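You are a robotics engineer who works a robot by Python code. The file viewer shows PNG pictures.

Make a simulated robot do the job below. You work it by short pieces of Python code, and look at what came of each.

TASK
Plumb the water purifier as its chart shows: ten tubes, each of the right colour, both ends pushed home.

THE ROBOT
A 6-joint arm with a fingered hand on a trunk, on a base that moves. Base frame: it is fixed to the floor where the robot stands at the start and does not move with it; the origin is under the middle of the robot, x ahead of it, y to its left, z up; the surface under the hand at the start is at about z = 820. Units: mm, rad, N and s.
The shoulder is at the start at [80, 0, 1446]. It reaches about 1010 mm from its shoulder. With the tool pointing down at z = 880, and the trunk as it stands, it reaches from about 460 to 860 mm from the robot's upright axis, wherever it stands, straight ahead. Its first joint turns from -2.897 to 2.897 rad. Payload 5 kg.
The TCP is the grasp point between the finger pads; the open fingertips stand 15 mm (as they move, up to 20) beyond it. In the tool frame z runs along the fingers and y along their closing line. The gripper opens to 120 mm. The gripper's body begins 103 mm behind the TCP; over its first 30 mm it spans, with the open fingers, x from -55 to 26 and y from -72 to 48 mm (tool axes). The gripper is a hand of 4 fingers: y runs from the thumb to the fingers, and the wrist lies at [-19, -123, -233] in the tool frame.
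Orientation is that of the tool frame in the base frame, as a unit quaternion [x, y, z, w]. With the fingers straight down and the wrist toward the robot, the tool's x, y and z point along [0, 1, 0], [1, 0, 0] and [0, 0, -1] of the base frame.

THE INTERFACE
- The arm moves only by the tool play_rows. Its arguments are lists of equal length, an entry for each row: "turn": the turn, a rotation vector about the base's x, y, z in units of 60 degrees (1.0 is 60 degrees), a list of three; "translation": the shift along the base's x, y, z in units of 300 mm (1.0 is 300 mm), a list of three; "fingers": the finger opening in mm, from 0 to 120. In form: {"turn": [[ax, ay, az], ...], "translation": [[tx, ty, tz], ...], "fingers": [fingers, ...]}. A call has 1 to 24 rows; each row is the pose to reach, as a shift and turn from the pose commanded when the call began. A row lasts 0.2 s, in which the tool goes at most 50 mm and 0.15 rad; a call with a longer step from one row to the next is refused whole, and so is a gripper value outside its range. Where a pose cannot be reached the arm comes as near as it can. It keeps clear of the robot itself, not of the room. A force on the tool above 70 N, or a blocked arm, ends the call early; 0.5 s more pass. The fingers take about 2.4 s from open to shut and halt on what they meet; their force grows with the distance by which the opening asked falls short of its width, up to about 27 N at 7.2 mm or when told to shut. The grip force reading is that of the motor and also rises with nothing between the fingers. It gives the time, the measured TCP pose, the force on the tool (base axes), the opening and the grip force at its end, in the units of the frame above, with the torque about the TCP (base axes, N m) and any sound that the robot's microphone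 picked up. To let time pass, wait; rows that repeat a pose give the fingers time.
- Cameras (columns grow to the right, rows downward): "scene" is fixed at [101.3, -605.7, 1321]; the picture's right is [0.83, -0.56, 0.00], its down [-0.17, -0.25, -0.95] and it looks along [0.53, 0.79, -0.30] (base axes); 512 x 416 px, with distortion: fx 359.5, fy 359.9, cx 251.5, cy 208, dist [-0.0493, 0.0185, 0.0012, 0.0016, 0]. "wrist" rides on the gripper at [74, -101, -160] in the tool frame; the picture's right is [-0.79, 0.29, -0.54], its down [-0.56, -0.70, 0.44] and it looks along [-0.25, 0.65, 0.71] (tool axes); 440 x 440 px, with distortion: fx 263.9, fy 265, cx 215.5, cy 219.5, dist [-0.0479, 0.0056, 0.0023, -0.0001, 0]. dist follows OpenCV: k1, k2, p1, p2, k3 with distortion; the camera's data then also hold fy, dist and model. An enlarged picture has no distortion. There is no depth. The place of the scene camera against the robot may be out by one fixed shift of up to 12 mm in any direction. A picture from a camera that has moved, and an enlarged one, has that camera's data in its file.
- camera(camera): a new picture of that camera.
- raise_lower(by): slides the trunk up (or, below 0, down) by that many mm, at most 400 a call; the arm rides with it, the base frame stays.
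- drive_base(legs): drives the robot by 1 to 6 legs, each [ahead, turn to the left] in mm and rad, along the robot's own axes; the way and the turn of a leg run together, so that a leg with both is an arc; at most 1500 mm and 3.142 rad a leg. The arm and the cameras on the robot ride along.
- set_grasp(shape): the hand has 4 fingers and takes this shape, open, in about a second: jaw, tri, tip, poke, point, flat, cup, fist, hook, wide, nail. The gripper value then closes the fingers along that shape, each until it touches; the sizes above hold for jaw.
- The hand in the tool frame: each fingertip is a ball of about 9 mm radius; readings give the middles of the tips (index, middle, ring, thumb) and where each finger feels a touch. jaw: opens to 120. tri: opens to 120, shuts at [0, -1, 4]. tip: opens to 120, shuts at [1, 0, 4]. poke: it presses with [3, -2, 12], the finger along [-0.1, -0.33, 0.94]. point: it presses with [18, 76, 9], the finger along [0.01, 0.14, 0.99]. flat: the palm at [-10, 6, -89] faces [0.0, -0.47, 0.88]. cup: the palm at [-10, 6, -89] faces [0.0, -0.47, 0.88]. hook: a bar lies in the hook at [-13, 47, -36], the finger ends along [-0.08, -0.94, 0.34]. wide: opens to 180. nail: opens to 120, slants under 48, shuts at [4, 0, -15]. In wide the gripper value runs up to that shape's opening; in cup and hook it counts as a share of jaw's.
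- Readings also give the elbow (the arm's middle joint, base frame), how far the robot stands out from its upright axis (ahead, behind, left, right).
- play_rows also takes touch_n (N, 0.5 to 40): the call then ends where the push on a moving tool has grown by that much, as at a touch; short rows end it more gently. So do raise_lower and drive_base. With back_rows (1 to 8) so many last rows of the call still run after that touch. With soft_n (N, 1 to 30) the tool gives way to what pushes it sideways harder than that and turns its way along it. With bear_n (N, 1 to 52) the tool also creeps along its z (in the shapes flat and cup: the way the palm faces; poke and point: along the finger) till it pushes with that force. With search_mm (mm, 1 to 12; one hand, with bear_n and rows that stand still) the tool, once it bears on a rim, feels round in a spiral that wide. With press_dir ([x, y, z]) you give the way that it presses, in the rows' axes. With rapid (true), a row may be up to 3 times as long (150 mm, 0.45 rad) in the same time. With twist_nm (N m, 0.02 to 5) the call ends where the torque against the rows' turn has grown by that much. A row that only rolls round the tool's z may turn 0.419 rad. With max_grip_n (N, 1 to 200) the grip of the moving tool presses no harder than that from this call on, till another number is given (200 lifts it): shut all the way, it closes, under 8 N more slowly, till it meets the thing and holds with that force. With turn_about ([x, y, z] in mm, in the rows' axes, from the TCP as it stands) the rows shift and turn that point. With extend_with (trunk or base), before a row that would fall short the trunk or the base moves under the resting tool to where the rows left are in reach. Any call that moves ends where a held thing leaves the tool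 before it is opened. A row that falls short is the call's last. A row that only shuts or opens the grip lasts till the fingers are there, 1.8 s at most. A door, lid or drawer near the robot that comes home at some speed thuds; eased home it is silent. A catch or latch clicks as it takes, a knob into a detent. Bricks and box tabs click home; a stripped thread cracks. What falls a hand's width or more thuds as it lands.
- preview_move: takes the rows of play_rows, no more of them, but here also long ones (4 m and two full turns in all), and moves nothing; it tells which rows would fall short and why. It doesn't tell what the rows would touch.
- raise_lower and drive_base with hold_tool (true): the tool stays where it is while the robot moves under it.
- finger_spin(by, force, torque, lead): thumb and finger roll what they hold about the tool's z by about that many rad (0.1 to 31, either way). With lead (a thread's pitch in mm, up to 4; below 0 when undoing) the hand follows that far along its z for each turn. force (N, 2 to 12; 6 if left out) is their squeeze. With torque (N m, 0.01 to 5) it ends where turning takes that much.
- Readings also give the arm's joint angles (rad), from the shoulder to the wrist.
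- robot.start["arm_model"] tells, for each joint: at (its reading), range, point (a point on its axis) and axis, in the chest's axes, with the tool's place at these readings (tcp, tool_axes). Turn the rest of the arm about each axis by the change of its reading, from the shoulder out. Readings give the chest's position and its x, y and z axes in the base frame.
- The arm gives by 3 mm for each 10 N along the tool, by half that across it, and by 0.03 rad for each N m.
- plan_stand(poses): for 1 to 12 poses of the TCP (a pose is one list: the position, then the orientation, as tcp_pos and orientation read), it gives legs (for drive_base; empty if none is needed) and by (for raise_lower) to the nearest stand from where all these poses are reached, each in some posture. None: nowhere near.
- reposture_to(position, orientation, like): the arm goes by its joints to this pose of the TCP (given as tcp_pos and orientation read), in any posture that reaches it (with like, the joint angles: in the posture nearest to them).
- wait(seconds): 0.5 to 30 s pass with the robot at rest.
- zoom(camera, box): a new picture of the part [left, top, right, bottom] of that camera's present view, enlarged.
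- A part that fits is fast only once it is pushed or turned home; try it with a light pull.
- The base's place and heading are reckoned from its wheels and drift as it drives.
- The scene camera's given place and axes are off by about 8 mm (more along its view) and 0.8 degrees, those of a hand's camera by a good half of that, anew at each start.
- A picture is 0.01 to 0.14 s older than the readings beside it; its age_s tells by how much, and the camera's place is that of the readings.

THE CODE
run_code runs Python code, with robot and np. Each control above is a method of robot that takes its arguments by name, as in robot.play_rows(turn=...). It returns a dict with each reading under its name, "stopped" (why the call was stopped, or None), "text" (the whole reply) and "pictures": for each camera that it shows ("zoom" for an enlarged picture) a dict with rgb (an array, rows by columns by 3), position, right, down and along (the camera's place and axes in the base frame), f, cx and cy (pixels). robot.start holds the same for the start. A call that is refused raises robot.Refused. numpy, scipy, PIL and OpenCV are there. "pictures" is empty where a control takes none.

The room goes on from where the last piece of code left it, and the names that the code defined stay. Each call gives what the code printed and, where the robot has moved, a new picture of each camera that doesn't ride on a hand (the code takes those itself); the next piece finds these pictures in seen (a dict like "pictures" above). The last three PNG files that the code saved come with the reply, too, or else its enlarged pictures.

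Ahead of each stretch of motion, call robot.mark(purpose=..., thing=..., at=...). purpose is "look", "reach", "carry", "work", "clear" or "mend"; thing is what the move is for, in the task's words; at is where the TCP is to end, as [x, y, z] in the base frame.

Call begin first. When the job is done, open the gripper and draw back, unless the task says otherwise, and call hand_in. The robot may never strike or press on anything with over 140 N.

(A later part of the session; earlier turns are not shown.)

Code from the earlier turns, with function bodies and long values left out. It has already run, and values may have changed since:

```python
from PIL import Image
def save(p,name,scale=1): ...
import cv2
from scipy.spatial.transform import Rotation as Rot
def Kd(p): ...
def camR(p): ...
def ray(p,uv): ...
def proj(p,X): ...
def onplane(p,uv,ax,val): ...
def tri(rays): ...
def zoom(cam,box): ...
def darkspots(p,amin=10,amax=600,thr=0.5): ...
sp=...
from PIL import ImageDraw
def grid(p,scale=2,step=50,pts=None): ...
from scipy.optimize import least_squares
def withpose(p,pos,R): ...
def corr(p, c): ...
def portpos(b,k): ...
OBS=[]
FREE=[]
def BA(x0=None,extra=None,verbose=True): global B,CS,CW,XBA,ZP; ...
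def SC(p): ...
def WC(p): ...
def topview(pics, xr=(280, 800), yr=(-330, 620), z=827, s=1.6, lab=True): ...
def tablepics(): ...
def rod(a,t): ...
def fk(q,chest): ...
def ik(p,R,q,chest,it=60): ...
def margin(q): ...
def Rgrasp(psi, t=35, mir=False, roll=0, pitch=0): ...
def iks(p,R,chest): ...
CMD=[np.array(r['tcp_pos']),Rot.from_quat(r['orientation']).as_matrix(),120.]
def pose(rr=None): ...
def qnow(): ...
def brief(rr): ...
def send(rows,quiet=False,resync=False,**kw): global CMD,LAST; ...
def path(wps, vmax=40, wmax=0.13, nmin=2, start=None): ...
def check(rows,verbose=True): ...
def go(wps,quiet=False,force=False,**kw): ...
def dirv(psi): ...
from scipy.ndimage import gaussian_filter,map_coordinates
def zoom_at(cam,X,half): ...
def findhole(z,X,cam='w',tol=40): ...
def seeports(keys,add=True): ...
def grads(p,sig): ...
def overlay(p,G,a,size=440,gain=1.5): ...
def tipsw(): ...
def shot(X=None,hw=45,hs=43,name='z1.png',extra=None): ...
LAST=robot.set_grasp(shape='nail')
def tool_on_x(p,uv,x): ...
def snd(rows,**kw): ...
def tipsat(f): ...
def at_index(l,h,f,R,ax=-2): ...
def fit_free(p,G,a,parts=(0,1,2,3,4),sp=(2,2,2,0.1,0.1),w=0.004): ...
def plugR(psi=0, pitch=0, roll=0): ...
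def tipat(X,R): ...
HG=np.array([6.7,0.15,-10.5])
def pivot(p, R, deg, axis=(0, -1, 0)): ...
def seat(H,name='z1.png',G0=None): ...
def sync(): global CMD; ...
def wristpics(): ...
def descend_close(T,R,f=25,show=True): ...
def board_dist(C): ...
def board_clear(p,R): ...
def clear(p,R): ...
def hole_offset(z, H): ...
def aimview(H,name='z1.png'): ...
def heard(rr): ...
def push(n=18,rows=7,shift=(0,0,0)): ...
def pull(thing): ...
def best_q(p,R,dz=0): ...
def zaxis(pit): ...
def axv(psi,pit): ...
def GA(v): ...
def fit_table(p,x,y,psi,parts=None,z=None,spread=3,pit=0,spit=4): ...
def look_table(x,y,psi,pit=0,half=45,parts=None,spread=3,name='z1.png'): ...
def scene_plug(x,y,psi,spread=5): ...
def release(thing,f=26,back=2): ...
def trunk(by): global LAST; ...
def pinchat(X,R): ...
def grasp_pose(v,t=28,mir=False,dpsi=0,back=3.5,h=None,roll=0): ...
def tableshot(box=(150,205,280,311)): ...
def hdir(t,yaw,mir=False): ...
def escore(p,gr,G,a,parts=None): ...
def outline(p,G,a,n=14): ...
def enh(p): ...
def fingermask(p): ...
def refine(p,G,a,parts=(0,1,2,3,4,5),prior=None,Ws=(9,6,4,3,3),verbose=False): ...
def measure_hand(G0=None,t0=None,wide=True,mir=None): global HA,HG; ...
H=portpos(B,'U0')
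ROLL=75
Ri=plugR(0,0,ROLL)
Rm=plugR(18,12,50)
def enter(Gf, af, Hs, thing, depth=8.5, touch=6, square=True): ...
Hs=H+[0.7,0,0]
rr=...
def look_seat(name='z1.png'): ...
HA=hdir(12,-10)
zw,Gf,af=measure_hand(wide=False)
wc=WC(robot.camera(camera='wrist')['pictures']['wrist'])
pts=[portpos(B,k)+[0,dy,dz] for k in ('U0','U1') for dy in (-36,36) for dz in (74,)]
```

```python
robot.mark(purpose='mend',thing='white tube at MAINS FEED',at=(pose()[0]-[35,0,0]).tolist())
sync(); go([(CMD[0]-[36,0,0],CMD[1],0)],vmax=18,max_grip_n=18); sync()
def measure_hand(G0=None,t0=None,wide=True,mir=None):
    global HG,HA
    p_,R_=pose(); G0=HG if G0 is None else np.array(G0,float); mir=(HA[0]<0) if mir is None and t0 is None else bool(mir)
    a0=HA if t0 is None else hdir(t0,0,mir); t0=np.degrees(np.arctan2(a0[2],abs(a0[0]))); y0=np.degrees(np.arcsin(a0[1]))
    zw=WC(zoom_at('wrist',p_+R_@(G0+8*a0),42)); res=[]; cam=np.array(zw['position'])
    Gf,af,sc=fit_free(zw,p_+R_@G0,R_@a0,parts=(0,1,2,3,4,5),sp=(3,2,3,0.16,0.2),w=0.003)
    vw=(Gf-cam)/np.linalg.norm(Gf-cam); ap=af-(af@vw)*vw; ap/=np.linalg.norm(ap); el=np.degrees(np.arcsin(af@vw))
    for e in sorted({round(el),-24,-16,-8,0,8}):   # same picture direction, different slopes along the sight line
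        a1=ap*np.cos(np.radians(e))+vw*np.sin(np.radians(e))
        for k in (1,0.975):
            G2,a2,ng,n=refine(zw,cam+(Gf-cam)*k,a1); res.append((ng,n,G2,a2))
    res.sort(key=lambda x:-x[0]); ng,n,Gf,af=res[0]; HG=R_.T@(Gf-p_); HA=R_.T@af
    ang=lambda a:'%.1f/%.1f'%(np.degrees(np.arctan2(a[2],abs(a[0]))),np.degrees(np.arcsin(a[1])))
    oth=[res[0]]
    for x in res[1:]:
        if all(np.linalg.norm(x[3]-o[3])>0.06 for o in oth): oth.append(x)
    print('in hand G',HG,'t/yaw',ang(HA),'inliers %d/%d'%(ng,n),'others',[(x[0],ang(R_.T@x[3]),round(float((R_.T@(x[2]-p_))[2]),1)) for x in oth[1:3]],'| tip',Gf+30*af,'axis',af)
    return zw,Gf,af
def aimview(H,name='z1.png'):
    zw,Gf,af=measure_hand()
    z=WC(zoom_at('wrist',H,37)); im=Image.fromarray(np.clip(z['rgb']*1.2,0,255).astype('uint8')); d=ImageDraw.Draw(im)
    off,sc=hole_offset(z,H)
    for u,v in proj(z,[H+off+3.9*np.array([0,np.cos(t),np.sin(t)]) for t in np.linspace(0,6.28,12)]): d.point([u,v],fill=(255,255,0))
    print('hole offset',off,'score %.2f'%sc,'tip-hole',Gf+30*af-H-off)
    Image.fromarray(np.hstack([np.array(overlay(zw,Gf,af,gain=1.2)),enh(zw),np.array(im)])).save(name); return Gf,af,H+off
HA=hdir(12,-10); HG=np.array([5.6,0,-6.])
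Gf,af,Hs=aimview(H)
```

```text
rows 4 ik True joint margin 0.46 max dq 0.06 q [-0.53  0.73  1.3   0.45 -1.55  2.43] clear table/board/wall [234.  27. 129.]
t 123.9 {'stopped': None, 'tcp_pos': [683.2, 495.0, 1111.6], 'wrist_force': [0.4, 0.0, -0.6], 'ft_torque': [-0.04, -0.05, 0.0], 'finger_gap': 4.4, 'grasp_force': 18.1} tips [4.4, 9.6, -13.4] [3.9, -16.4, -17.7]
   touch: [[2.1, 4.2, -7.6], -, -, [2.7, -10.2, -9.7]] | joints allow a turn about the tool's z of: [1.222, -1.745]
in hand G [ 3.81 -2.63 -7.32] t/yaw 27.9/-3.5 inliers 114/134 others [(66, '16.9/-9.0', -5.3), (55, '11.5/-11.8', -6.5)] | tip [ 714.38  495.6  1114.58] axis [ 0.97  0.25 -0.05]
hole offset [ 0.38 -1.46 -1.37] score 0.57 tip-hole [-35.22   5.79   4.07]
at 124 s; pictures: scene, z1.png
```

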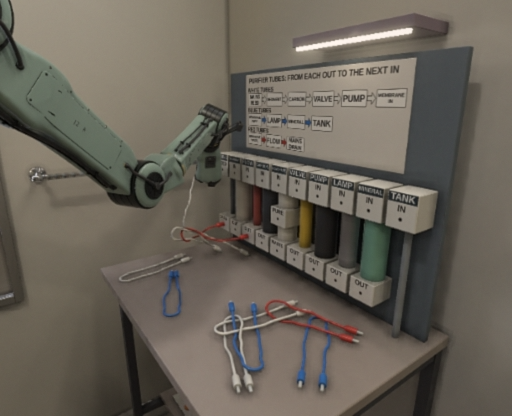

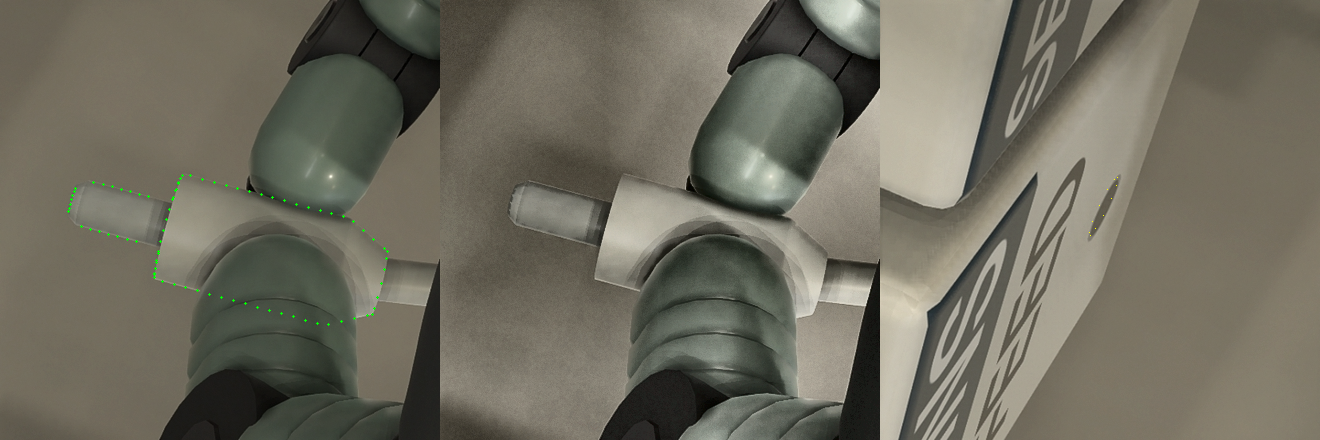

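```python
Ri=plugR(0,0,ROLL)
robot.mark(purpose='carry',thing='white tube to MAINS FEED',at=tipat(Hs,Ri).tolist())
go([(tipat(Hs-[7,0,0],Ri),Ri,0)],vmax=14,wmax=0.09,max_grip_n=22); sync()
Gf,af,Hs=aimview(H)
```

```text
rows 5 ik True joint margin 0.34 max dq 0.07 q [-0.58  0.71  1.32  0.25 -1.42  2.66] clear table/board/wall [231.  29. 128.]
t 125.5 {'stopped': None, 'tcp_pos': [711.9, 498.3, 1104.3], 'wrist_force': [-0.4, 0.3, 0.2], 'ft_torque': [0.05, -0.03, 0.03], 'finger_gap': 4.1, 'grasp_force': 22.2} tips [4.4, 9.6, -13.4] [3.9, -16.4, -17.7]
   touch: [[1.0, 3.6, -7.9], -, -, [3.2, -8.9, -9.0]] | joints allow a turn about the tool's z of: [0.698, -1.92]
in hand G [ 4.26 -1.72 -8.32] t/yaw 27.0/-4.2 inliers 115/125 others [(77, '20.0/-7.8', -7.6)] | tip [ 741.82  489.2  1108.85] axis [ 1.   -0.02  0.02]
hole offset [ 0.   -2.84 -2.82] score 0.47 tip-hole [-7.41  0.78 -0.2 ]
at 125 s; pictures: scene, z1.png
```

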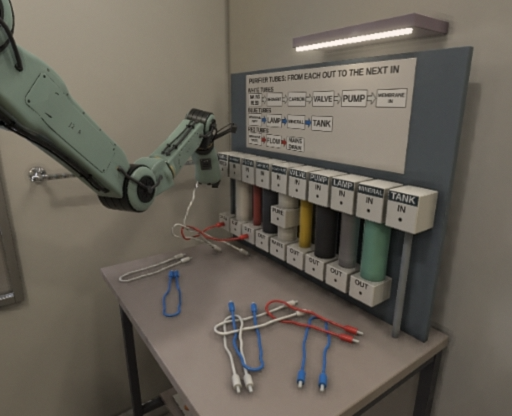

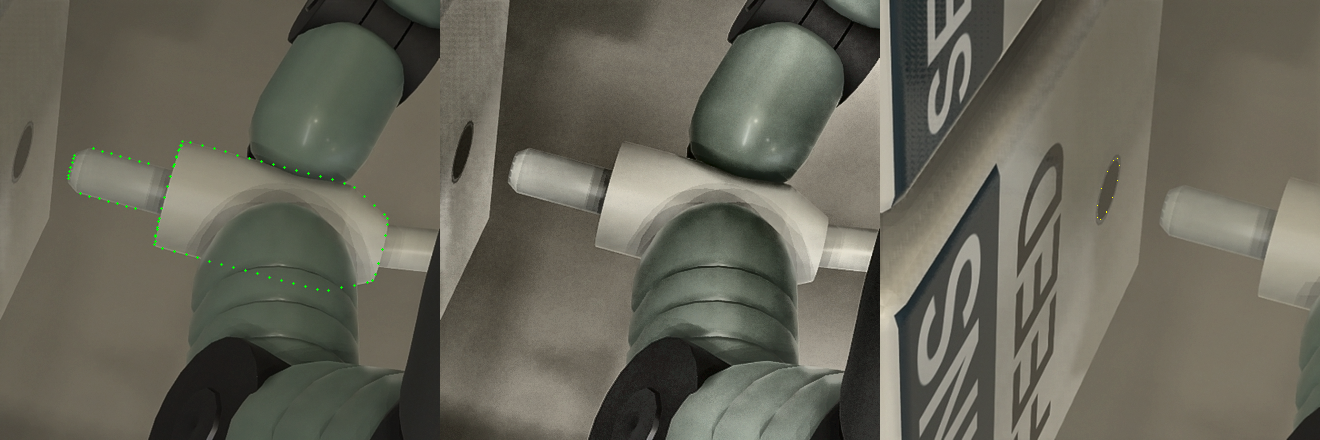

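```python
DONE={'L2','L0'}
def find_hole2(z,X,rng_=6.5):
    # 2-D template search for the hole's dark ellipse; z has its corrected pose
    g=cv2.GaussianBlur(cv2.cvtColor(np.asarray(z['rgb']).astype('uint8'),cv2.COLOR_RGB2GRAY).astype('float32'),(0,0),0.7)
    an=np.linspace(0,2*np.pi,24,endpoint=False); c=np.c_[0*an,np.cos(an),np.sin(an)]; u0=proj(z,X)
    k=z['f']/np.linalg.norm(np.array(z['position'])-X); inn=proj(z,X+np.vstack([c*3.2,c*2.2,c*1]))-u0; out=proj(z,X+np.vstack([c*5.2,c*7]))-u0
    def score(S):
        i_=map_coordinates(g,np.moveaxis((S[:,None,:]+inn)[...,::-1],-1,0),order=1,mode='nearest'); o_=map_coordinates(g,np.moveaxis((S[:,None,:]+out)[...,::-1],-1,0),order=1,mode='nearest')
        return (np.percentile(o_,20,axis=1)-np.percentile(i_,85,axis=1))/np.median(o_,axis=1)+0.5*(o_.mean(1)-i_.mean(1))/o_.mean(1)
    s=np.arange(-rng_*k,rng_*k,1.0); S=u0+np.stack(np.meshgrid(s,s),-1).reshape(-1,2); sc=score(S); u=S[sc.argmax()]
    # centroid of the dark blob
    poly=(proj(z,X+c*5.6)-u0+u); m=np.zeros(g.shape,'uint8'); cv2.fillPoly(m,[poly.round().astype('int32')],1); m=cv2.dilate(m,np.ones((3,3),'uint8'))>0
    if m.sum()<10: return u,0
    bg=np.median(map_coordinates(g,(u+out).T[::-1],order=1,mode='nearest')); dk=np.median(map_coordinates(g,(u+inn).T[::-1],order=1,mode='nearest'))
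    Wt=np.clip(((bg-g)/(bg-dk+1e-6)-0.3)/0.4,0,1)*m; ys,xs=np.mgrid[:g.shape[0],:g.shape[1]]
    if Wt.sum()>3: u=np.array([(Wt*xs).sum(),(Wt*ys).sum()])/Wt.sum()
    return u,float(sc.max())
VIEWS=[]
def see_holes(thr=0.3,maxd=520):
    wc=robot.camera(camera='wrist')['pictures']['wrist']; pc=WC(wc); fm=fingermask(wc); obs=[]
    for k in sp:
        X=portpos(B,k); d=X-np.array(pc['position']); D=np.linalg.norm(d)
        if k in DONE or D>maxd or d[0]/D<0.06 or d@pc['along']<0.55*D: continue
        u,v=proj(pc,X)
        if not(12<u<428 and 12<v<428) or fm[int(v)-3:int(v)+4,int(u)-3:int(u)+4].mean()>0.9: continue
        u0,v0=int(np.clip(u,37,403)),int(np.clip(v,37,403)); z=zoom('wrist',[u0-37,v0-37,u0+37,v0+37])
        uv,sc=find_hole2(WC(z),X,rng_=4+D*0.012)
        if sc>thr: obs.append((k,z,uv,sc))
    return obs
def local_fix(obs,verbose=True):
    # correction of the tool pose (shift, turn about the TCP) that explains the holes seen
    p_,R_=pose()
    def cam(z,x):
        c=WC(z); Q=Rot.from_rotvec(x[3:]).as_matrix(); return withpose(c,p_+x[:3]+Q@(np.array(c['position'])-p_),Q@camR(c))
    f=lambda x:np.concatenate([x[:3]/1.5,x[3:]/0.007]+[(proj(cam(z,x),portpos(B,k))-uv)/1.5 for k,z,uv,sc in obs])
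    s=least_squares(f,np.zeros(6),loss='cauchy',f_scale=2,x_scale=[1,1,1,.005,.005,.005]); C=np.linalg.inv(s.jac.T@s.jac)
    if verbose: print('holes',[(k,round(sc,2),r_.round(1).tolist()) for (k,z,uv,sc),r_ in zip(obs,s.fun[6:].reshape(-1,2))],'fix',s.x[:3],np.degrees(s.x[3:]),'sd',np.sqrt(np.diag(C))[:3])
    return s.x
def fixed(x,G,a):
    p_,R_=pose(); Q=Rot.from_rotvec(x[3:]).as_matrix(); return p_+x[:3]+Q@(G-p_),Q@a
obs=see_holes(); x=local_fix(obs); G2,a2=fixed(x,Gf,af); print('tip-hole',G2+30*a2-H,a2)
ims=[]
for k,z,uv,sc in obs: ims.append(np.array(grid(z,1,0,uv))[int(np.clip(uv[1]-100,0,240)):,int(np.clip(uv[0]-100,0,240)):][:200,:200])
Image.fromarray(np.hstack(ims)).save('z1.png')
```

```text
holes [('U0', 0.46, [-0.0, 0.2]), ('U1', 0.68, [0.0, -0.1]), ('L1', 0.62, [-0.0, 0.1])] fix [-0.39  1.77  3.99] [ 0.21 -0.06  0.06] sd [0.23 0.28 0.49]
tip-hole [-7.79 -0.27  0.97] [ 1.   -0.02  0.02]
at 125 s; pictures: z1.png
```

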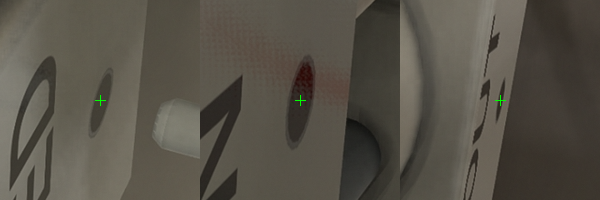

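```python
# group the earlier wrist observations by view
def viewkey(p): return tuple(np.round(p['position'],1))
def add_view(obs):
    for k,z,uv,sc in obs: OBS.append(('w',z,tuple(uv),'port',k,1.0)); TCPOF[viewkey(z)]=pose()[0]
TCPOF={}
for i,o in enumerate(OBS):
    if o[0]=='w' and o[3]=='port':
        OBS[i]=o[:5]+(1.0,)
    if o[0]=='w': TCPOF.setdefault(viewkey(o[1]),np.array(o[1]['position'])+camR(o[1])@np.array([-1.,43,198]))
add_view(obs)
def BA2(verbose=True):
    global CS,CW,B
    keys=sorted({viewkey(o[1]) for o in OBS if o[0]=='w'}); nf=len(FREE); nv=len(keys)
    pre=[]
    for cam,p,uv,kind,key,s in OBS:
        K,d=Kd(p); n=cv2.undistortPoints(np.array([[uv]],float),K,d)[0,0]
        pre.append((cam,np.array(p['position'],float),camR(p),n,p['f']/s,kind,key,keys.index(viewkey(p)) if cam=='w' else -1,TCPOF.get(viewkey(p))))
    def res(x):
        cs,cw,b=x[:6],x[6:12],x[12:19]; fr=x[19:19+2*nf].reshape(-1,2); vw=x[19+2*nf:].reshape(-1,6)
        Rs=Rot.from_rotvec(cs[3:]).as_matrix(); Rw=Rot.from_rotvec(cw[3:]).as_matrix(); Qs=Rot.from_rotvec(vw[:,3:]).as_matrix()
        r=[cs[:3]/15,cs[3:]/0.02,cw[:3]/4,cw[3:]/0.008,(vw/[1,1,1,.004,.004,.004]).ravel()]
        for cam,pos,R,n,w_,kind,key,j,tcp in pre:
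            X=portpos(b,key) if kind=='port' else key if kind=='fix' else np.r_[fr[key],827.5]
            if cam=='s': pos=pos+R@cs[:3]; R=R@Rs
            else: pos=tcp+vw[j,:3]+Qs[j]@(pos+R@cw[:3]-tcp); R=Qs[j]@R@Rw
            c=(X-pos)@R; r.append((c[:2]/c[2]-n)*w_)
        return np.concatenate(r)
    x0=np.r_[CS,CW,B,XBA[20:20+2*nf],np.zeros(6*nv)]
    s=least_squares(res,x0,x_scale='jac',loss='soft_l1'); CS,CW,B=s.x[:6],s.x[6:12],s.x[12:19]
    if verbose:
        sd=np.sqrt(np.diag(np.linalg.inv(s.jac.T@s.jac)))
        print('cost %.1f'%s.cost,len(s.fun),'CW',CW[:3],np.degrees(CW[3:]),'sd',sd[6:9]);print('B',B,'yaw %.2f'%np.degrees(B[2]),'sd',sd[12:19])
        if verbose>1: print(np.c_[np.array(keys),s.x[19+2*nf:].reshape(-1,6)*[1,1,1,57.3,57.3,57.3]])
BA2(2); zw,Gf,af=measure_hand(); x=local_fix(obs); G2,a2=fixed(x,Gf,af); H=portpos(B,'U0'); print('tip-hole',G2+30*a2-H,a2)
```

```text
cost 14.9 162 CW [-0.92  1.99  0.85] [-0.38 -0.01 -0.03] sd [1.06 1.   1.27]
B [ 751.31  142.93    0.01   77.13 1109.63  909.36 1009.55] yaw 0.46 sd [1.23 1.47 0.   0.32 1.09 0.56 0.83]
[[ 462.3   514.   1138.9     2.01   -0.25   -1.4    -0.02   -0.04   -0.02]
 [ 557.1   410.7  1036.9    -0.1     0.01    0.31   -0.06   -0.03    0.03]
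 [ 707.8   354.   1246.8    -0.03    0.54    1.23    0.06   -0.04    0.01]
 [ 721.    326.2  1100.7     0.01   -0.43    0.68    0.05   -0.03   -0.07]]
in hand G [ 3.11 -1.43 -7.65] t/yaw 27.0/-4.1 inliers 120/126 others [(89, '19.8/-7.9', -6.7)] | tip [ 741.11  490.21 1108.29] axis [ 1.   -0.02  0.02]
holes [('U0', 0.46, [-0.1, 0.2]), ('U1', 0.68, [0.0, -0.1]), ('L1', 0.62, [0.0, 0.0])] fix [-0.03  0.55  1.21] [ 0.06 -0.04  0.01] sd [0.22 0.27 0.46]
tip-hole [-7.47  0.76 -0.12] [ 1.   -0.02  0.02]
at 125 s; pictures: 359_zoom.png
```

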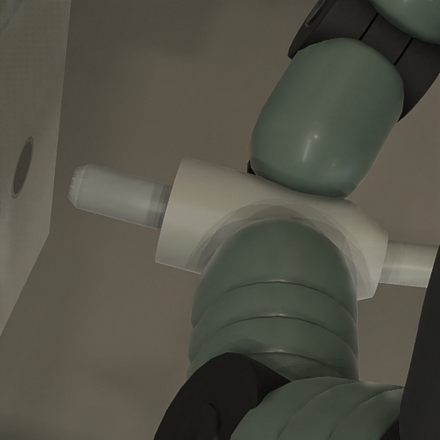

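```python
def aim(k,name='z1.png',cal=True):
    # in-hand pose and the hole, both in the frame of the pose readings
    global H,Hs
    obs=see_holes()
    if cal and len(obs)>=2: add_view(obs); BA2(False)
    H=portpos(B,k); zw,Gf,af=measure_hand(); x=local_fix(obs) if obs else np.zeros(6); G2,a2=fixed(x,Gf,af); d=G2+30*a2-H
    Hs=Gf+30*af-d; print('TIP-HOLE',d,'axis',a2,'target seen',k in [o[0] for o in obs],'B',B)
    ims=[np.array(overlay(zw,Gf,af,gain=1.2)),enh(zw)]+[np.array(grid(z,1,0,uv)) for kk,z,uv,sc in obs if kk==k]
    Image.fromarray(np.hstack(ims)).resize((330*len(ims),330),Image.LANCZOS).save(name); return Gf,af
Hs=Gf+30*af-(G2+30*a2-H)
rr=enter(Gf,af,Hs,'white tube into MAINS FEED',touch=4.5)
look_seat()
```

```text
t 127.4 {'stopped': "stopped in row 6: the force on the tool changed by as much as was asked; the commanded pose now lies on the row's line, as far along as the tool got", 'tcp_pos': [724.9, 496.7, 1104.2], 'wrist_force': [1.8, -0.3, -0.5], 'ft_torque': [-0.04, -0.02, 0.03], 'finger_gap': 3.1, 'grasp_force': 22.2} tips [4.7, 10.9, -14.0] [2.8, -14.6, -16.4]
   touch: [[1.4, 5.0, -7.8], -, -, [1.5, -8.7, -9.0]] | joints allow a turn about the tool's z of: [0.698, -1.92] | stopped in row 6: the force on the tool changed by as much as was asked; the commanded pose now lies on the row's line, as far along as the tool got
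depth by hand 5.7 tip-hole [ 5.71 -0.3  -0.51]
at 127 s; pictures: scene, z1.png
```

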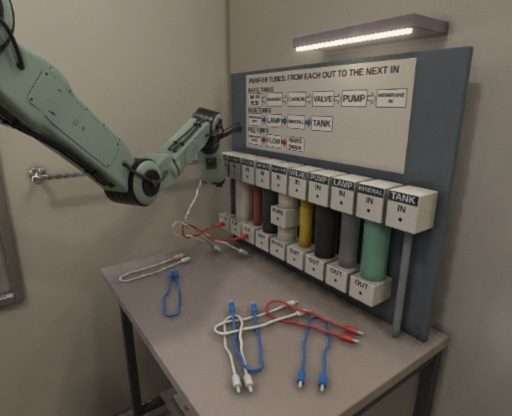

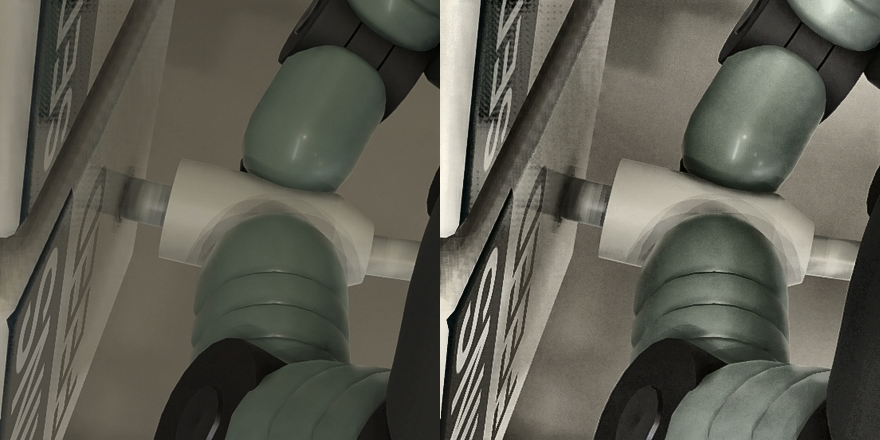

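```python
rr=snd([(CMD[0]+[dx,0,0],CMD[1],0) for dx in (2,4,5,5,5,5,5)],bear_n=18,press_dir=[1,0,0],max_grip_n=200)
look_seat()
if heard(rr): pull('white tube in MAINS FEED'); DONE.add('U0')
Image.fromarray(tableshot((160,195,260,276))).save('z2.png')
```

```text
t 129.0 {'stopped': None, 'tcp_pos': [731.1, 497.1, 1104.2], 'wrist_force': [-16.4, -2.4, -1.4], 'ft_torque': [0.0, 0.01, -0.15], 'finger_gap': 3.1, 'grasp_force': 26.9} tips [4.7, 10.9, -14.0] [-0.1, -13.8, -16.7]
   mean force: [-15.06, -1.96, -0.85] | touch: [[0.3, 5.1, -7.6], -, -, [-1.0, -7.7, -10.1]] | joints allow a turn about the tool's z of: [0.873, -1.92]
at 129 s; pictures: scene, z1.png, z2.png
```

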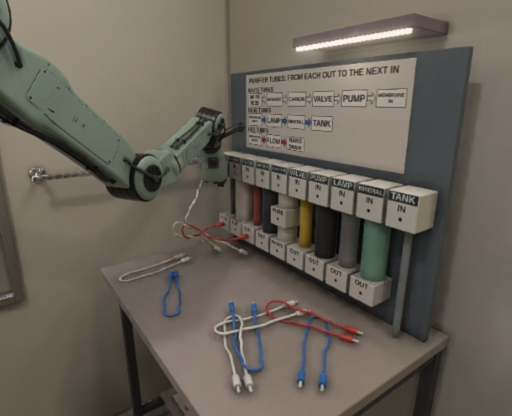

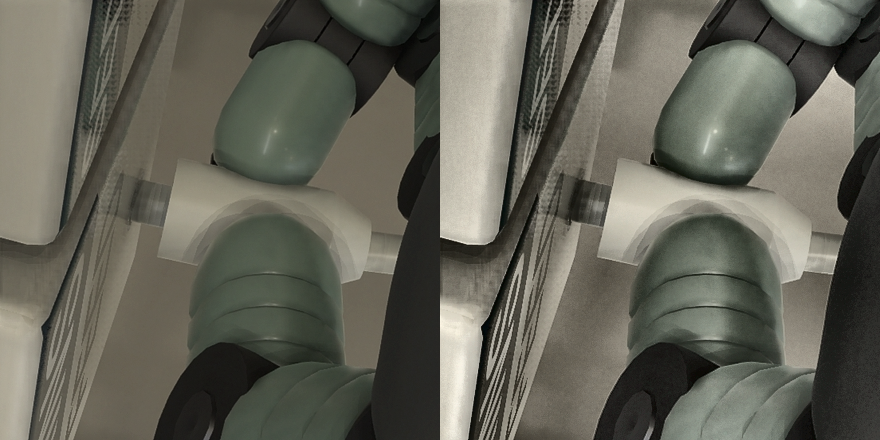

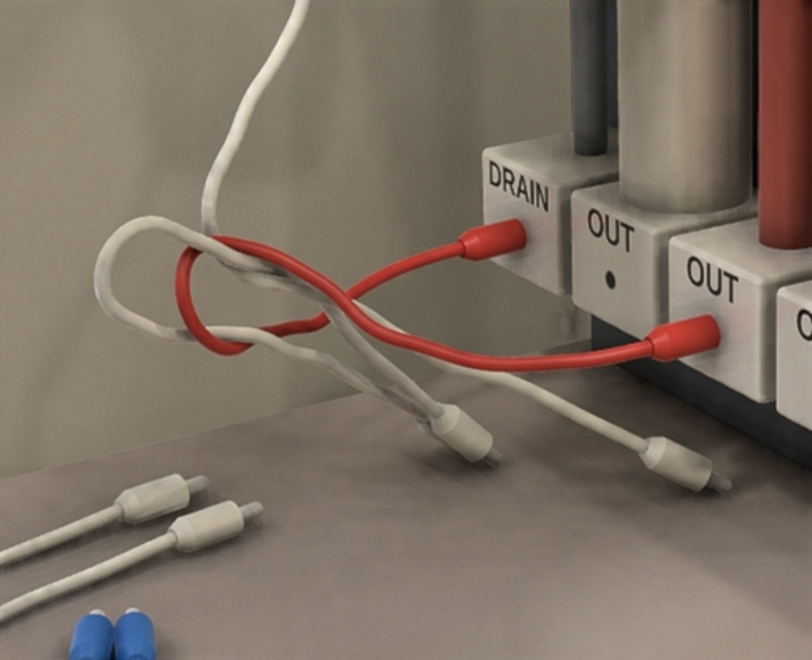

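```python
def wiggle(r=2.5,n=14,N=10):
    F=np.array(LAST.get('mean force',LAST['wrist_force'])); c=np.array([0,F[1],F[2]])*0.45; a0=np.arctan2(F[2],F[1]); p0=CMD[0].copy()
    offs=[c+r*np.array([0,np.cos(a0+t),np.sin(a0+t)]) for t in np.linspace(0,2*np.pi,N-1)]+[c,c]
    return snd([(p0+o,CMD[1],0) for o in offs],bear_n=n,press_dir=[1,0,0])
rr=wiggle(); look_seat()
```

```text
t 131.4 {'stopped': None, 'tcp_pos': [735.4, 497.2, 1105.6], 'wrist_force': [-11.6, -1.1, 0.8], 'ft_torque': [0.02, -0.09, -0.09], 'finger_gap': 2.0, 'grasp_force': 26.7} tips [4.7, 10.9, -14.0] [2.1, -15.2, -16.6]
   touch: [[0.3, 5.0, -7.5], -, -, [0.3, -7.3, -8.4]] | joints allow a turn about the tool's z of: [0.873, -1.92] | heard: snap
at 132 s; pictures: scene, z1.png
```

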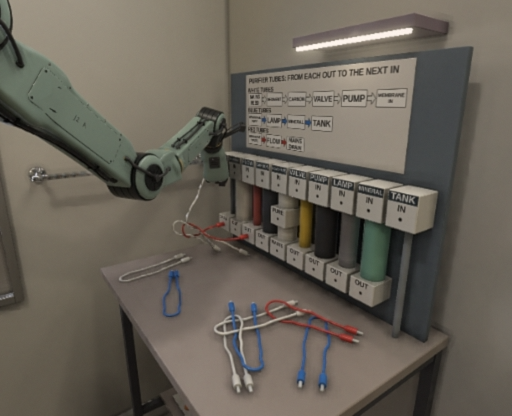

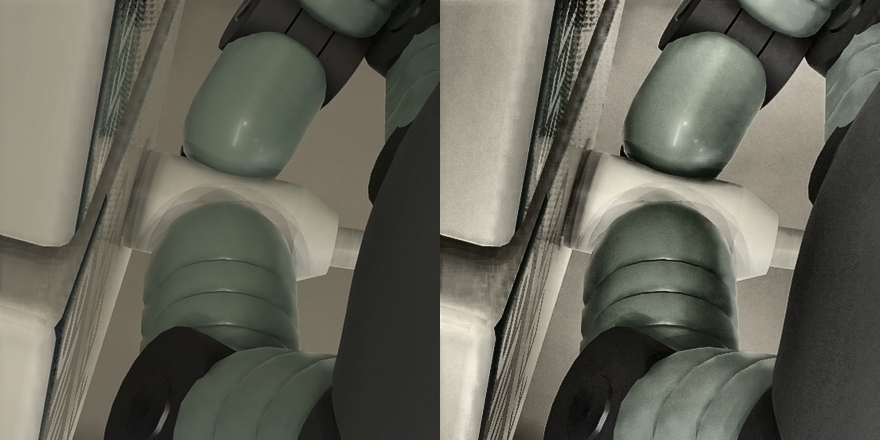

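```python
pull('white tube in MAINS FEED'); DONE.add('U0')
z=zoom('scene',[168,208,256,280]); a=enh(z); Image.fromarray(a).resize((1280,1040),Image.BICUBIC).save('z1.png'); ZS=z
z=zoom('wrist',[220,40,400,220]); Image.fromarray(enh(z)).resize((880,880),Image.BICUBIC).save('z2.png'); ZW=z
```

```text
t 132.2 {'stopped': None, 'tcp_pos': [734.9, 495.9, 1106.5], 'wrist_force': [2.0, 1.6, 0.1], 'ft_torque': [0.0, -0.03, 0.05], 'finger_gap': 1.5, 'grasp_force': 27.0} tips [5.2, 9.7, -13.3] [2.8, -14.7, -15.9]
   touch: [[0.3, 4.0, -8.3], -, -, [2.0, -9.0, -8.1]] | joints allow a turn about the tool's z of: [0.873, -1.92]
pull 2.0 N, hand moved -0.5
at 132 s; pictures: scene, z1.png, z2.png
```

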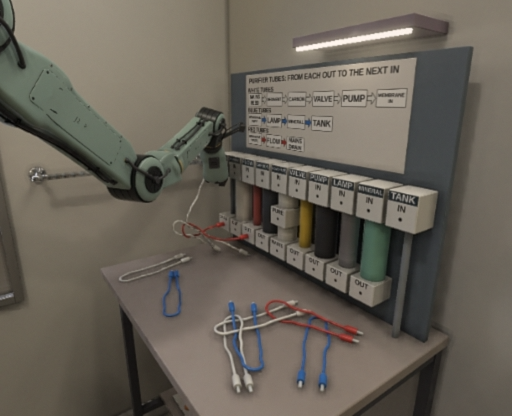

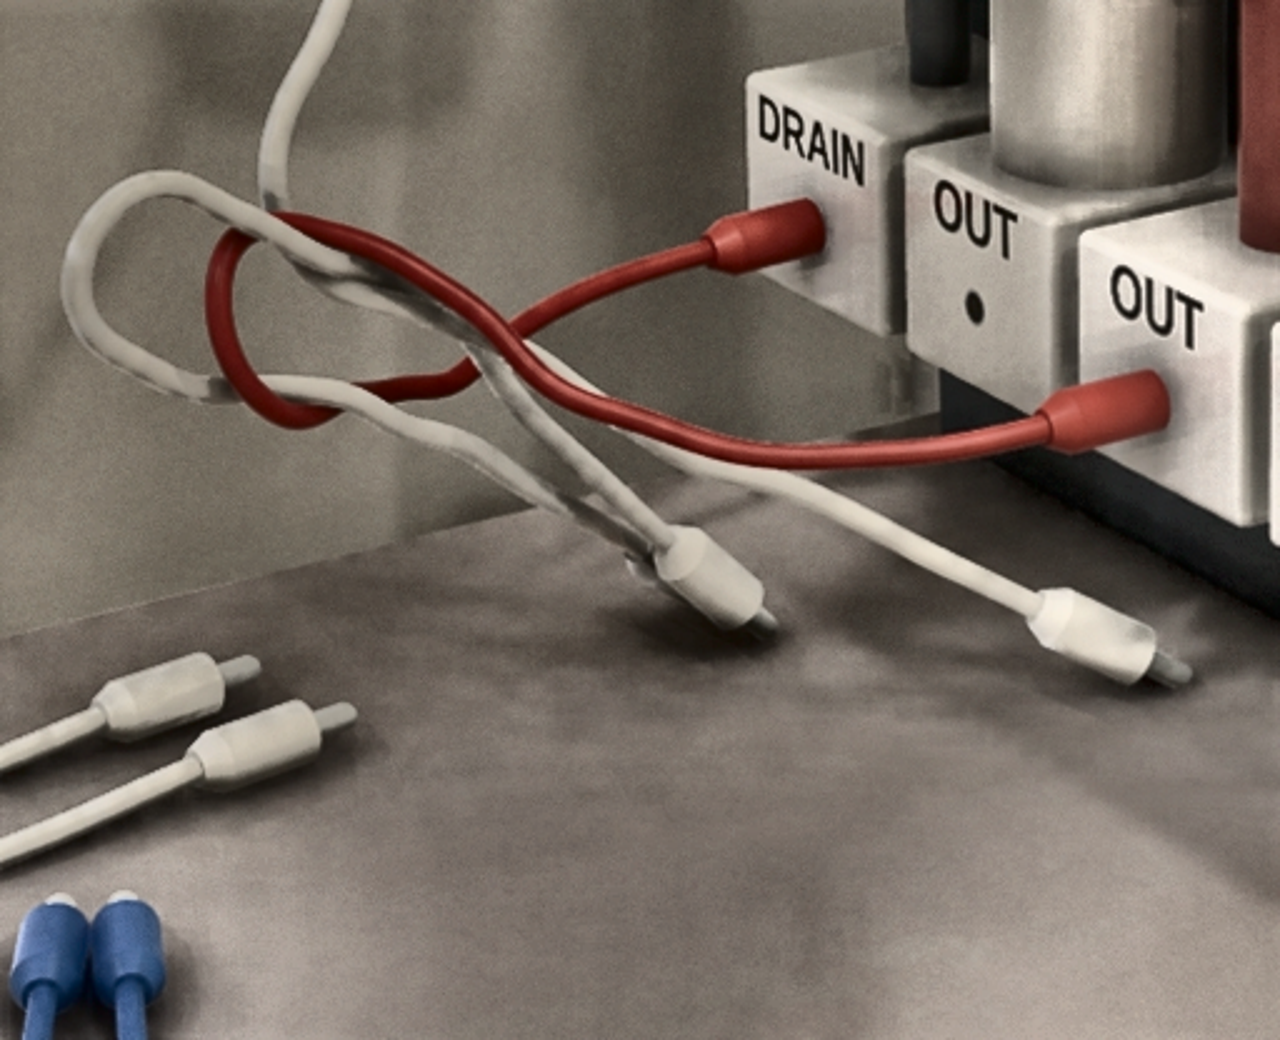

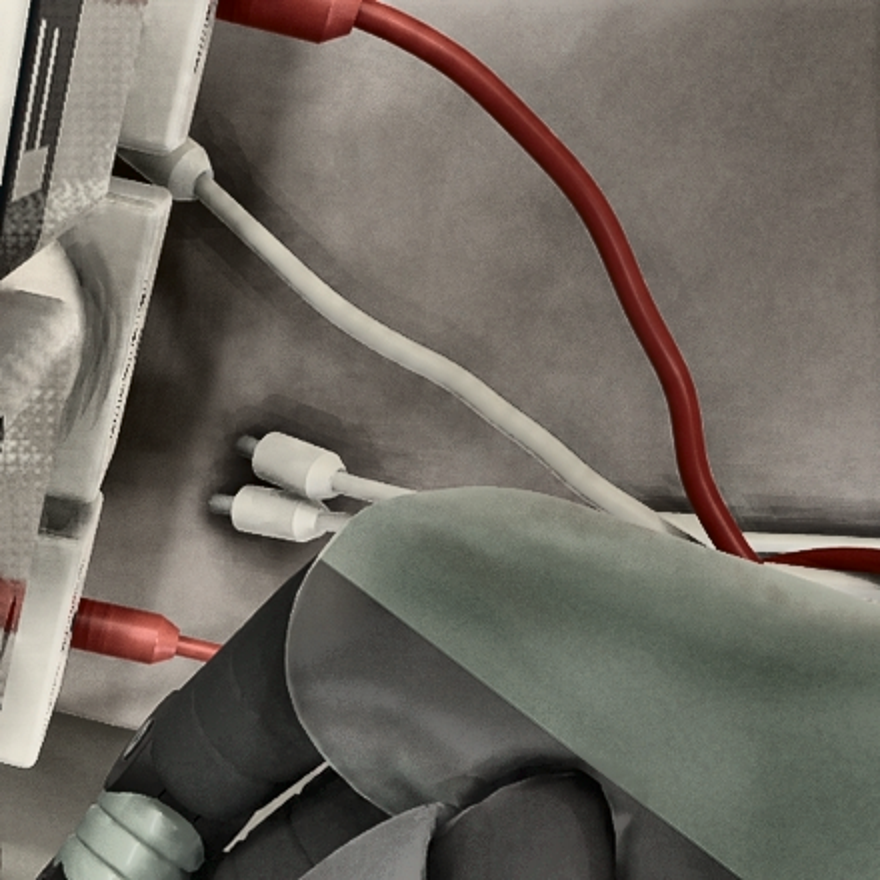

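```python
k_=416/1040
def tri2(ps,uvs,pw,uvw): return tri([ray(SC(ps),uvs),ray(WC(pw),uvw)])
print('P1 rear',tri2(ZS,(1035*k_,605*k_),ZW,(102,91)))
print('P2 rear',tri2(ZS,(668*k_,545*k_),ZW,(169,241)),'tip',tri2(ZS,(775*k_,628*k_),ZW,(120,221)))
print('red kink',tri2(ZS,(520*k_,345*k_),ZW,(350,240)))
print('U apex if y=500',onplane(SC(ZS),(72*k_,285*k_),1,500),'if y=460',onplane(SC(ZS),(72*k_,285*k_),1,460))
release('white tube plug in MAINS FEED')
R1=Rgrasp(0,25,False,55)
robot.mark(purpose='mend',thing='white tube caught in the red loop',at=pinchat([520,480,970],R1).tolist())
p0=CMD[0].copy(); R0_=CMD[1]
go([(p0+R0_@[0,0,-26]+[-4,0,0],R0_,28),(pinchat([620,440,1090],R1),R1,32),(pinchat([510,445,1020],R1),R1,34)],vmax=34); sync()
ZS=zoom('scene',[160,195,256,273]); ZW=robot.camera(camera='wrist')['pictures']['wrist']
Image.fromarray(np.hstack([np.array(Image.fromarray(enh(ZS)).resize((1024,832),Image.BICUBIC))])).save('z1.png')
im=grid(ZW,2,50); Image.fromarray(np.clip(np.array(im)*1.4,0,255).astype('uint8')).save('z2.png')
```

```text
P1 rear (array([743.3 , 378.14, 844.7 ]), [0.21882638398021806, 0.2188263839802796])
P2 rear (array([681.  , 447.33, 851.56]), [0.6115523306908682, 0.6115523306908782]) tip (array([711.48, 449.26, 821.58]), [0.5705005687246105, 0.5705005687247486])
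red kink (array([617.24, 406.31, 930.92]), [5.704726668770348, 5.704726668770393])
U apex if y=500 [554.27 500.   928.58] if y=460 [538.4  460.   943.28]
rows 10 ik True joint margin 0.23 max dq 0.11 q [-0.85  0.35  1.8  -0.09 -1.72  2.71] clear table/board/wall [159.  12. 141.]
t 135.8 {'stopped': None, 'tcp_pos': [511.9, 457.6, 1009.5], 'wrist_force': [0.4, 0.2, -0.3], 'ft_torque': [0.01, -0.01, 0.0], 'finger_gap': 33.1, 'grasp_force': 0.0} tips [4.4, 25.7, -13.8] [2.5, -26.3, -16.1]
   joints allow a turn about the tool's z of: [0.349, -2.269]
at 136 s; pictures: scene, z1.png, z2.png
```

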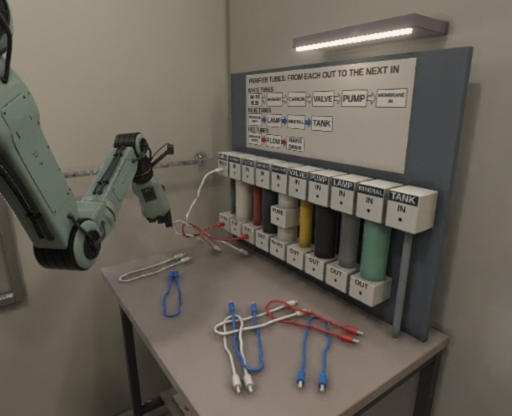

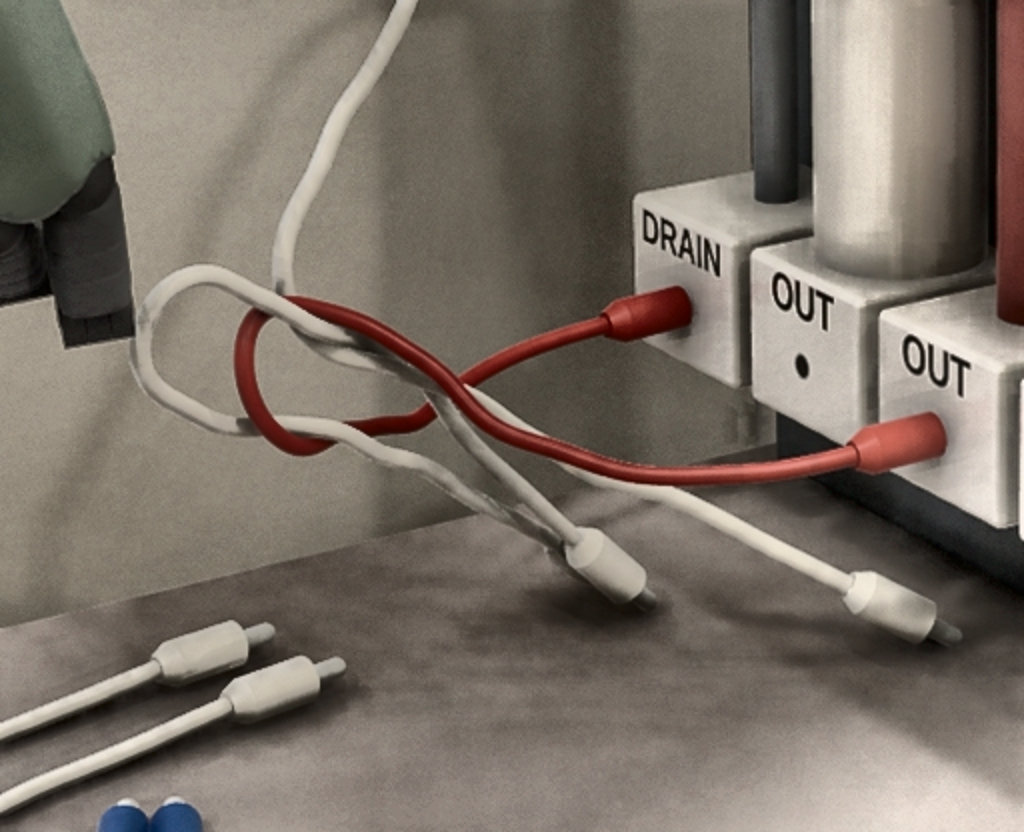

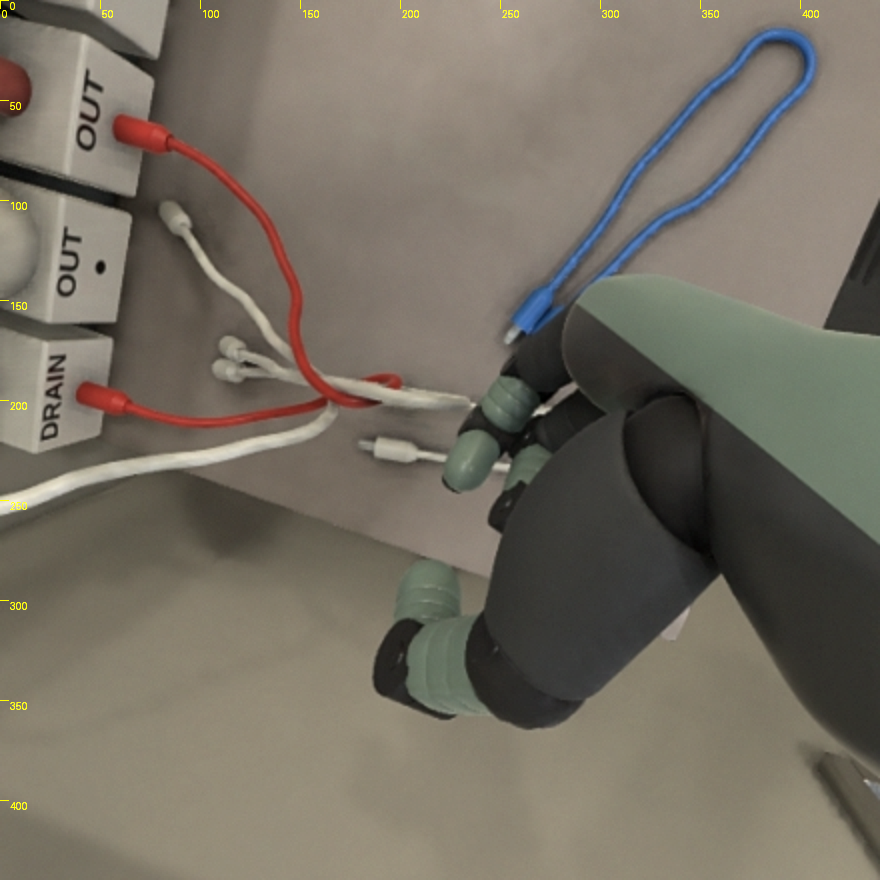

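```python
o,v1=ray(WC(ZW),(185,197)); _,v2=ray(WC(ZW),(225,200.5)); n=np.cross(v1,v2); n/=np.linalg.norm(n); print(n)
for nm,uv in {'top':(205,272),'top2':(245,290),'apex':(141,340),'bottom':(215,420),'redtop':(300,303),'redleft':(243,360)}.items():
    os_,vs=ray(SC(ZS),(uv[0]/2,uv[1]/2)); X=os_+vs*((o-os_)@n)/(vs@n); print(nm,X,proj(WC(ZW),X))
z=zoom('wrist',[135,160,245,270]); Image.fromarray(enh(z)).resize((880,880),Image.BICUBIC).save('z1.png')
```

```text
[-0.23  0.96  0.15]
top [543.14 414.31 979.78] [205.01 198.74]
top2 [557.6  419.32 970.08] [189.77 197.41]
apex [520.9  411.57 963.73] [233.31 201.24]
bottom [547.39 423.38 929.64] [207.73 198.98]
redtop [578.01 425.77 960.3 ] [169.62 195.67]
redleft [557.29 422.97 946.92] [194.91 197.86]
at 136 s; pictures: z1.png
```

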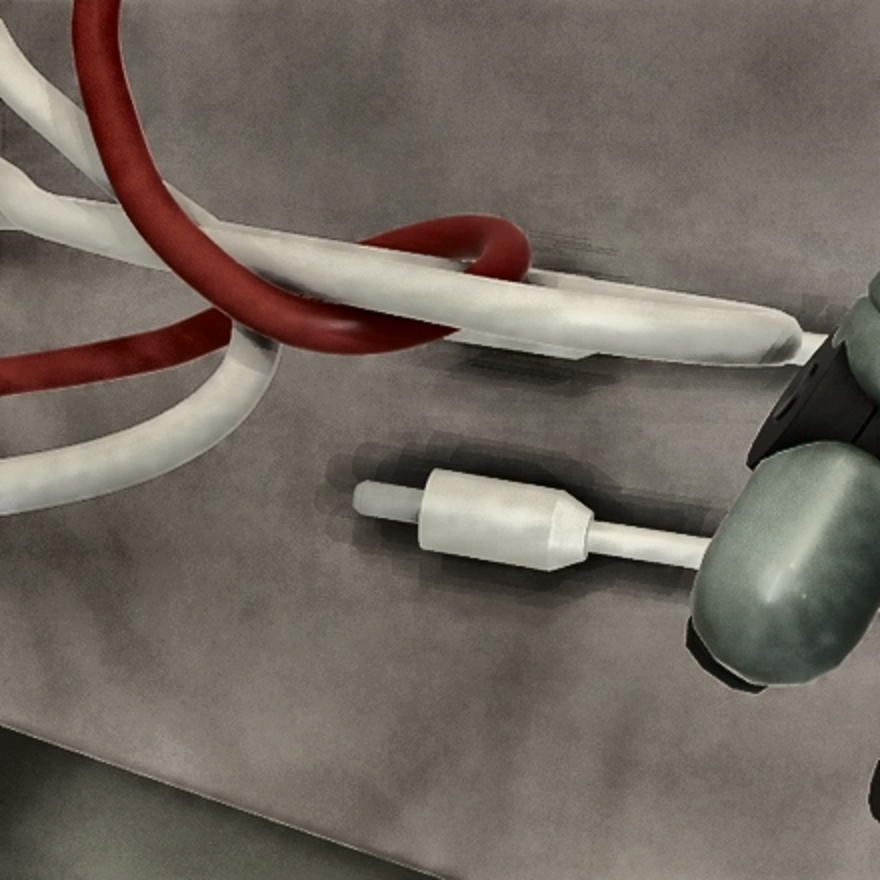

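```python
R1=Rgrasp(12,22,False,35); XU=np.array([536,413,978.5]); zt=R1[:,2]
robot.mark(purpose='mend',thing='white tube caught in the red loop',at=pinchat(XU,R1).tolist())
go([(pinchat(XU-30*zt+[0,4,10],R1),R1,30),(pinchat(XU+1.0*zt,R1),R1,26)],vmax=18,wmax=0.1); sync()
zw,zs_=shot(XU,hw=50,hs=26)
print(proj(WC(zw),XU),tipsw())
```

```text
rows 9 ik True joint margin 0.10 max dq 0.09 q [-0.82  0.42  1.61 -0.24 -1.81  2.33] clear table/board/wall [132. 189. 190.]
t 138.1 {'stopped': None, 'tcp_pos': [539.2, 424.4, 964.0], 'wrist_force': [0.2, 0.4, 0.5], 'ft_torque': [0.0, 0.0, 0.01], 'finger_gap': 26.9, 'grasp_force': 0.1} tips [3.8, 23.6, -15.1] [2.5, -22.9, -17.1]
   joints allow a turn about the tool's z of: [0.698, -1.92]
[219.17 219.34] [[543.04 396.4  963.2 ]
 [533.32 432.57 990.87]]
at 138 s; pictures: scene, z1.png
```

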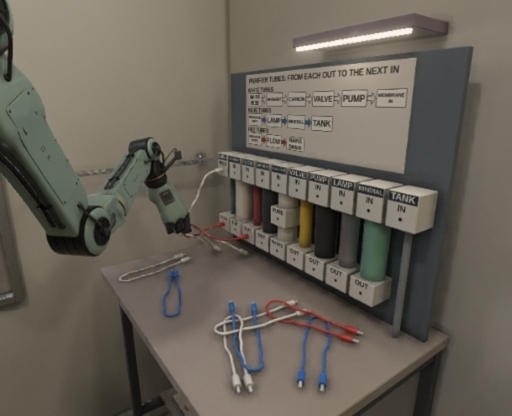

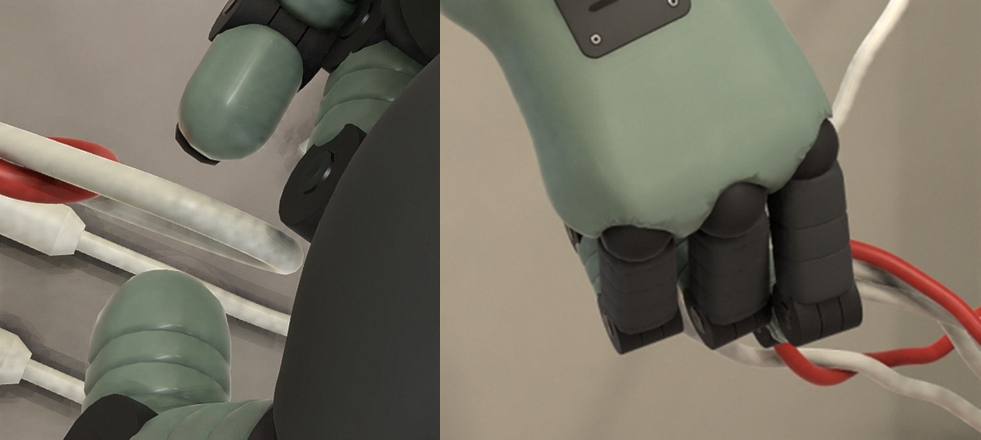

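```python
rr=snd([(CMD[0],R1,0)]*2,max_grip_n=20)
zw,zs_=shot(XU,hw=50,hs=26,name='z2.png')
p0=CMD[0].copy(); d=-axv(12,-12)
rows=[(p0+d*s,R1,0) for s in (8,20,35,50,65,80,95,110)]
check(rows); rr=snd(rows,touch_n=6)
Image.fromarray(tableshot((130,185,260,291))).save('z1.png')
```

```text
t 138.9 {'stopped': None, 'tcp_pos': [539.3, 424.1, 964.0], 'wrist_force': [0.6, 0.2, 0.4], 'ft_torque': [0.01, -0.01, -0.01], 'finger_gap': 15.0, 'grasp_force': 0.1} tips [4.8, 13.9, -14.6] [2.9, -18.1, -17.0]
   joints allow a turn about the tool's z of: [0.698, -1.92]
rows 8 ik True joint margin 0.01 max dq 0.05 q [-0.96  0.26  1.93 -0.28 -1.99  2.4 ] clear table/board/wall [132. 194. 190.]
t 144.8 {'stopped': None, 'tcp_pos': [431.7, 399.8, 988.7], 'wrist_force': [0.8, -0.2, -0.5], 'ft_torque': [-0.02, 0.01, -0.02], 'finger_gap': 0.0, 'grasp_force': 19.5} tips [7.3, 6.1, -15.0] [3.6, -12.5, -16.5]
   joints allow a turn about the tool's z of: [0.0, -1.92]
at 145 s; pictures: scene, z2.png, z1.png
```

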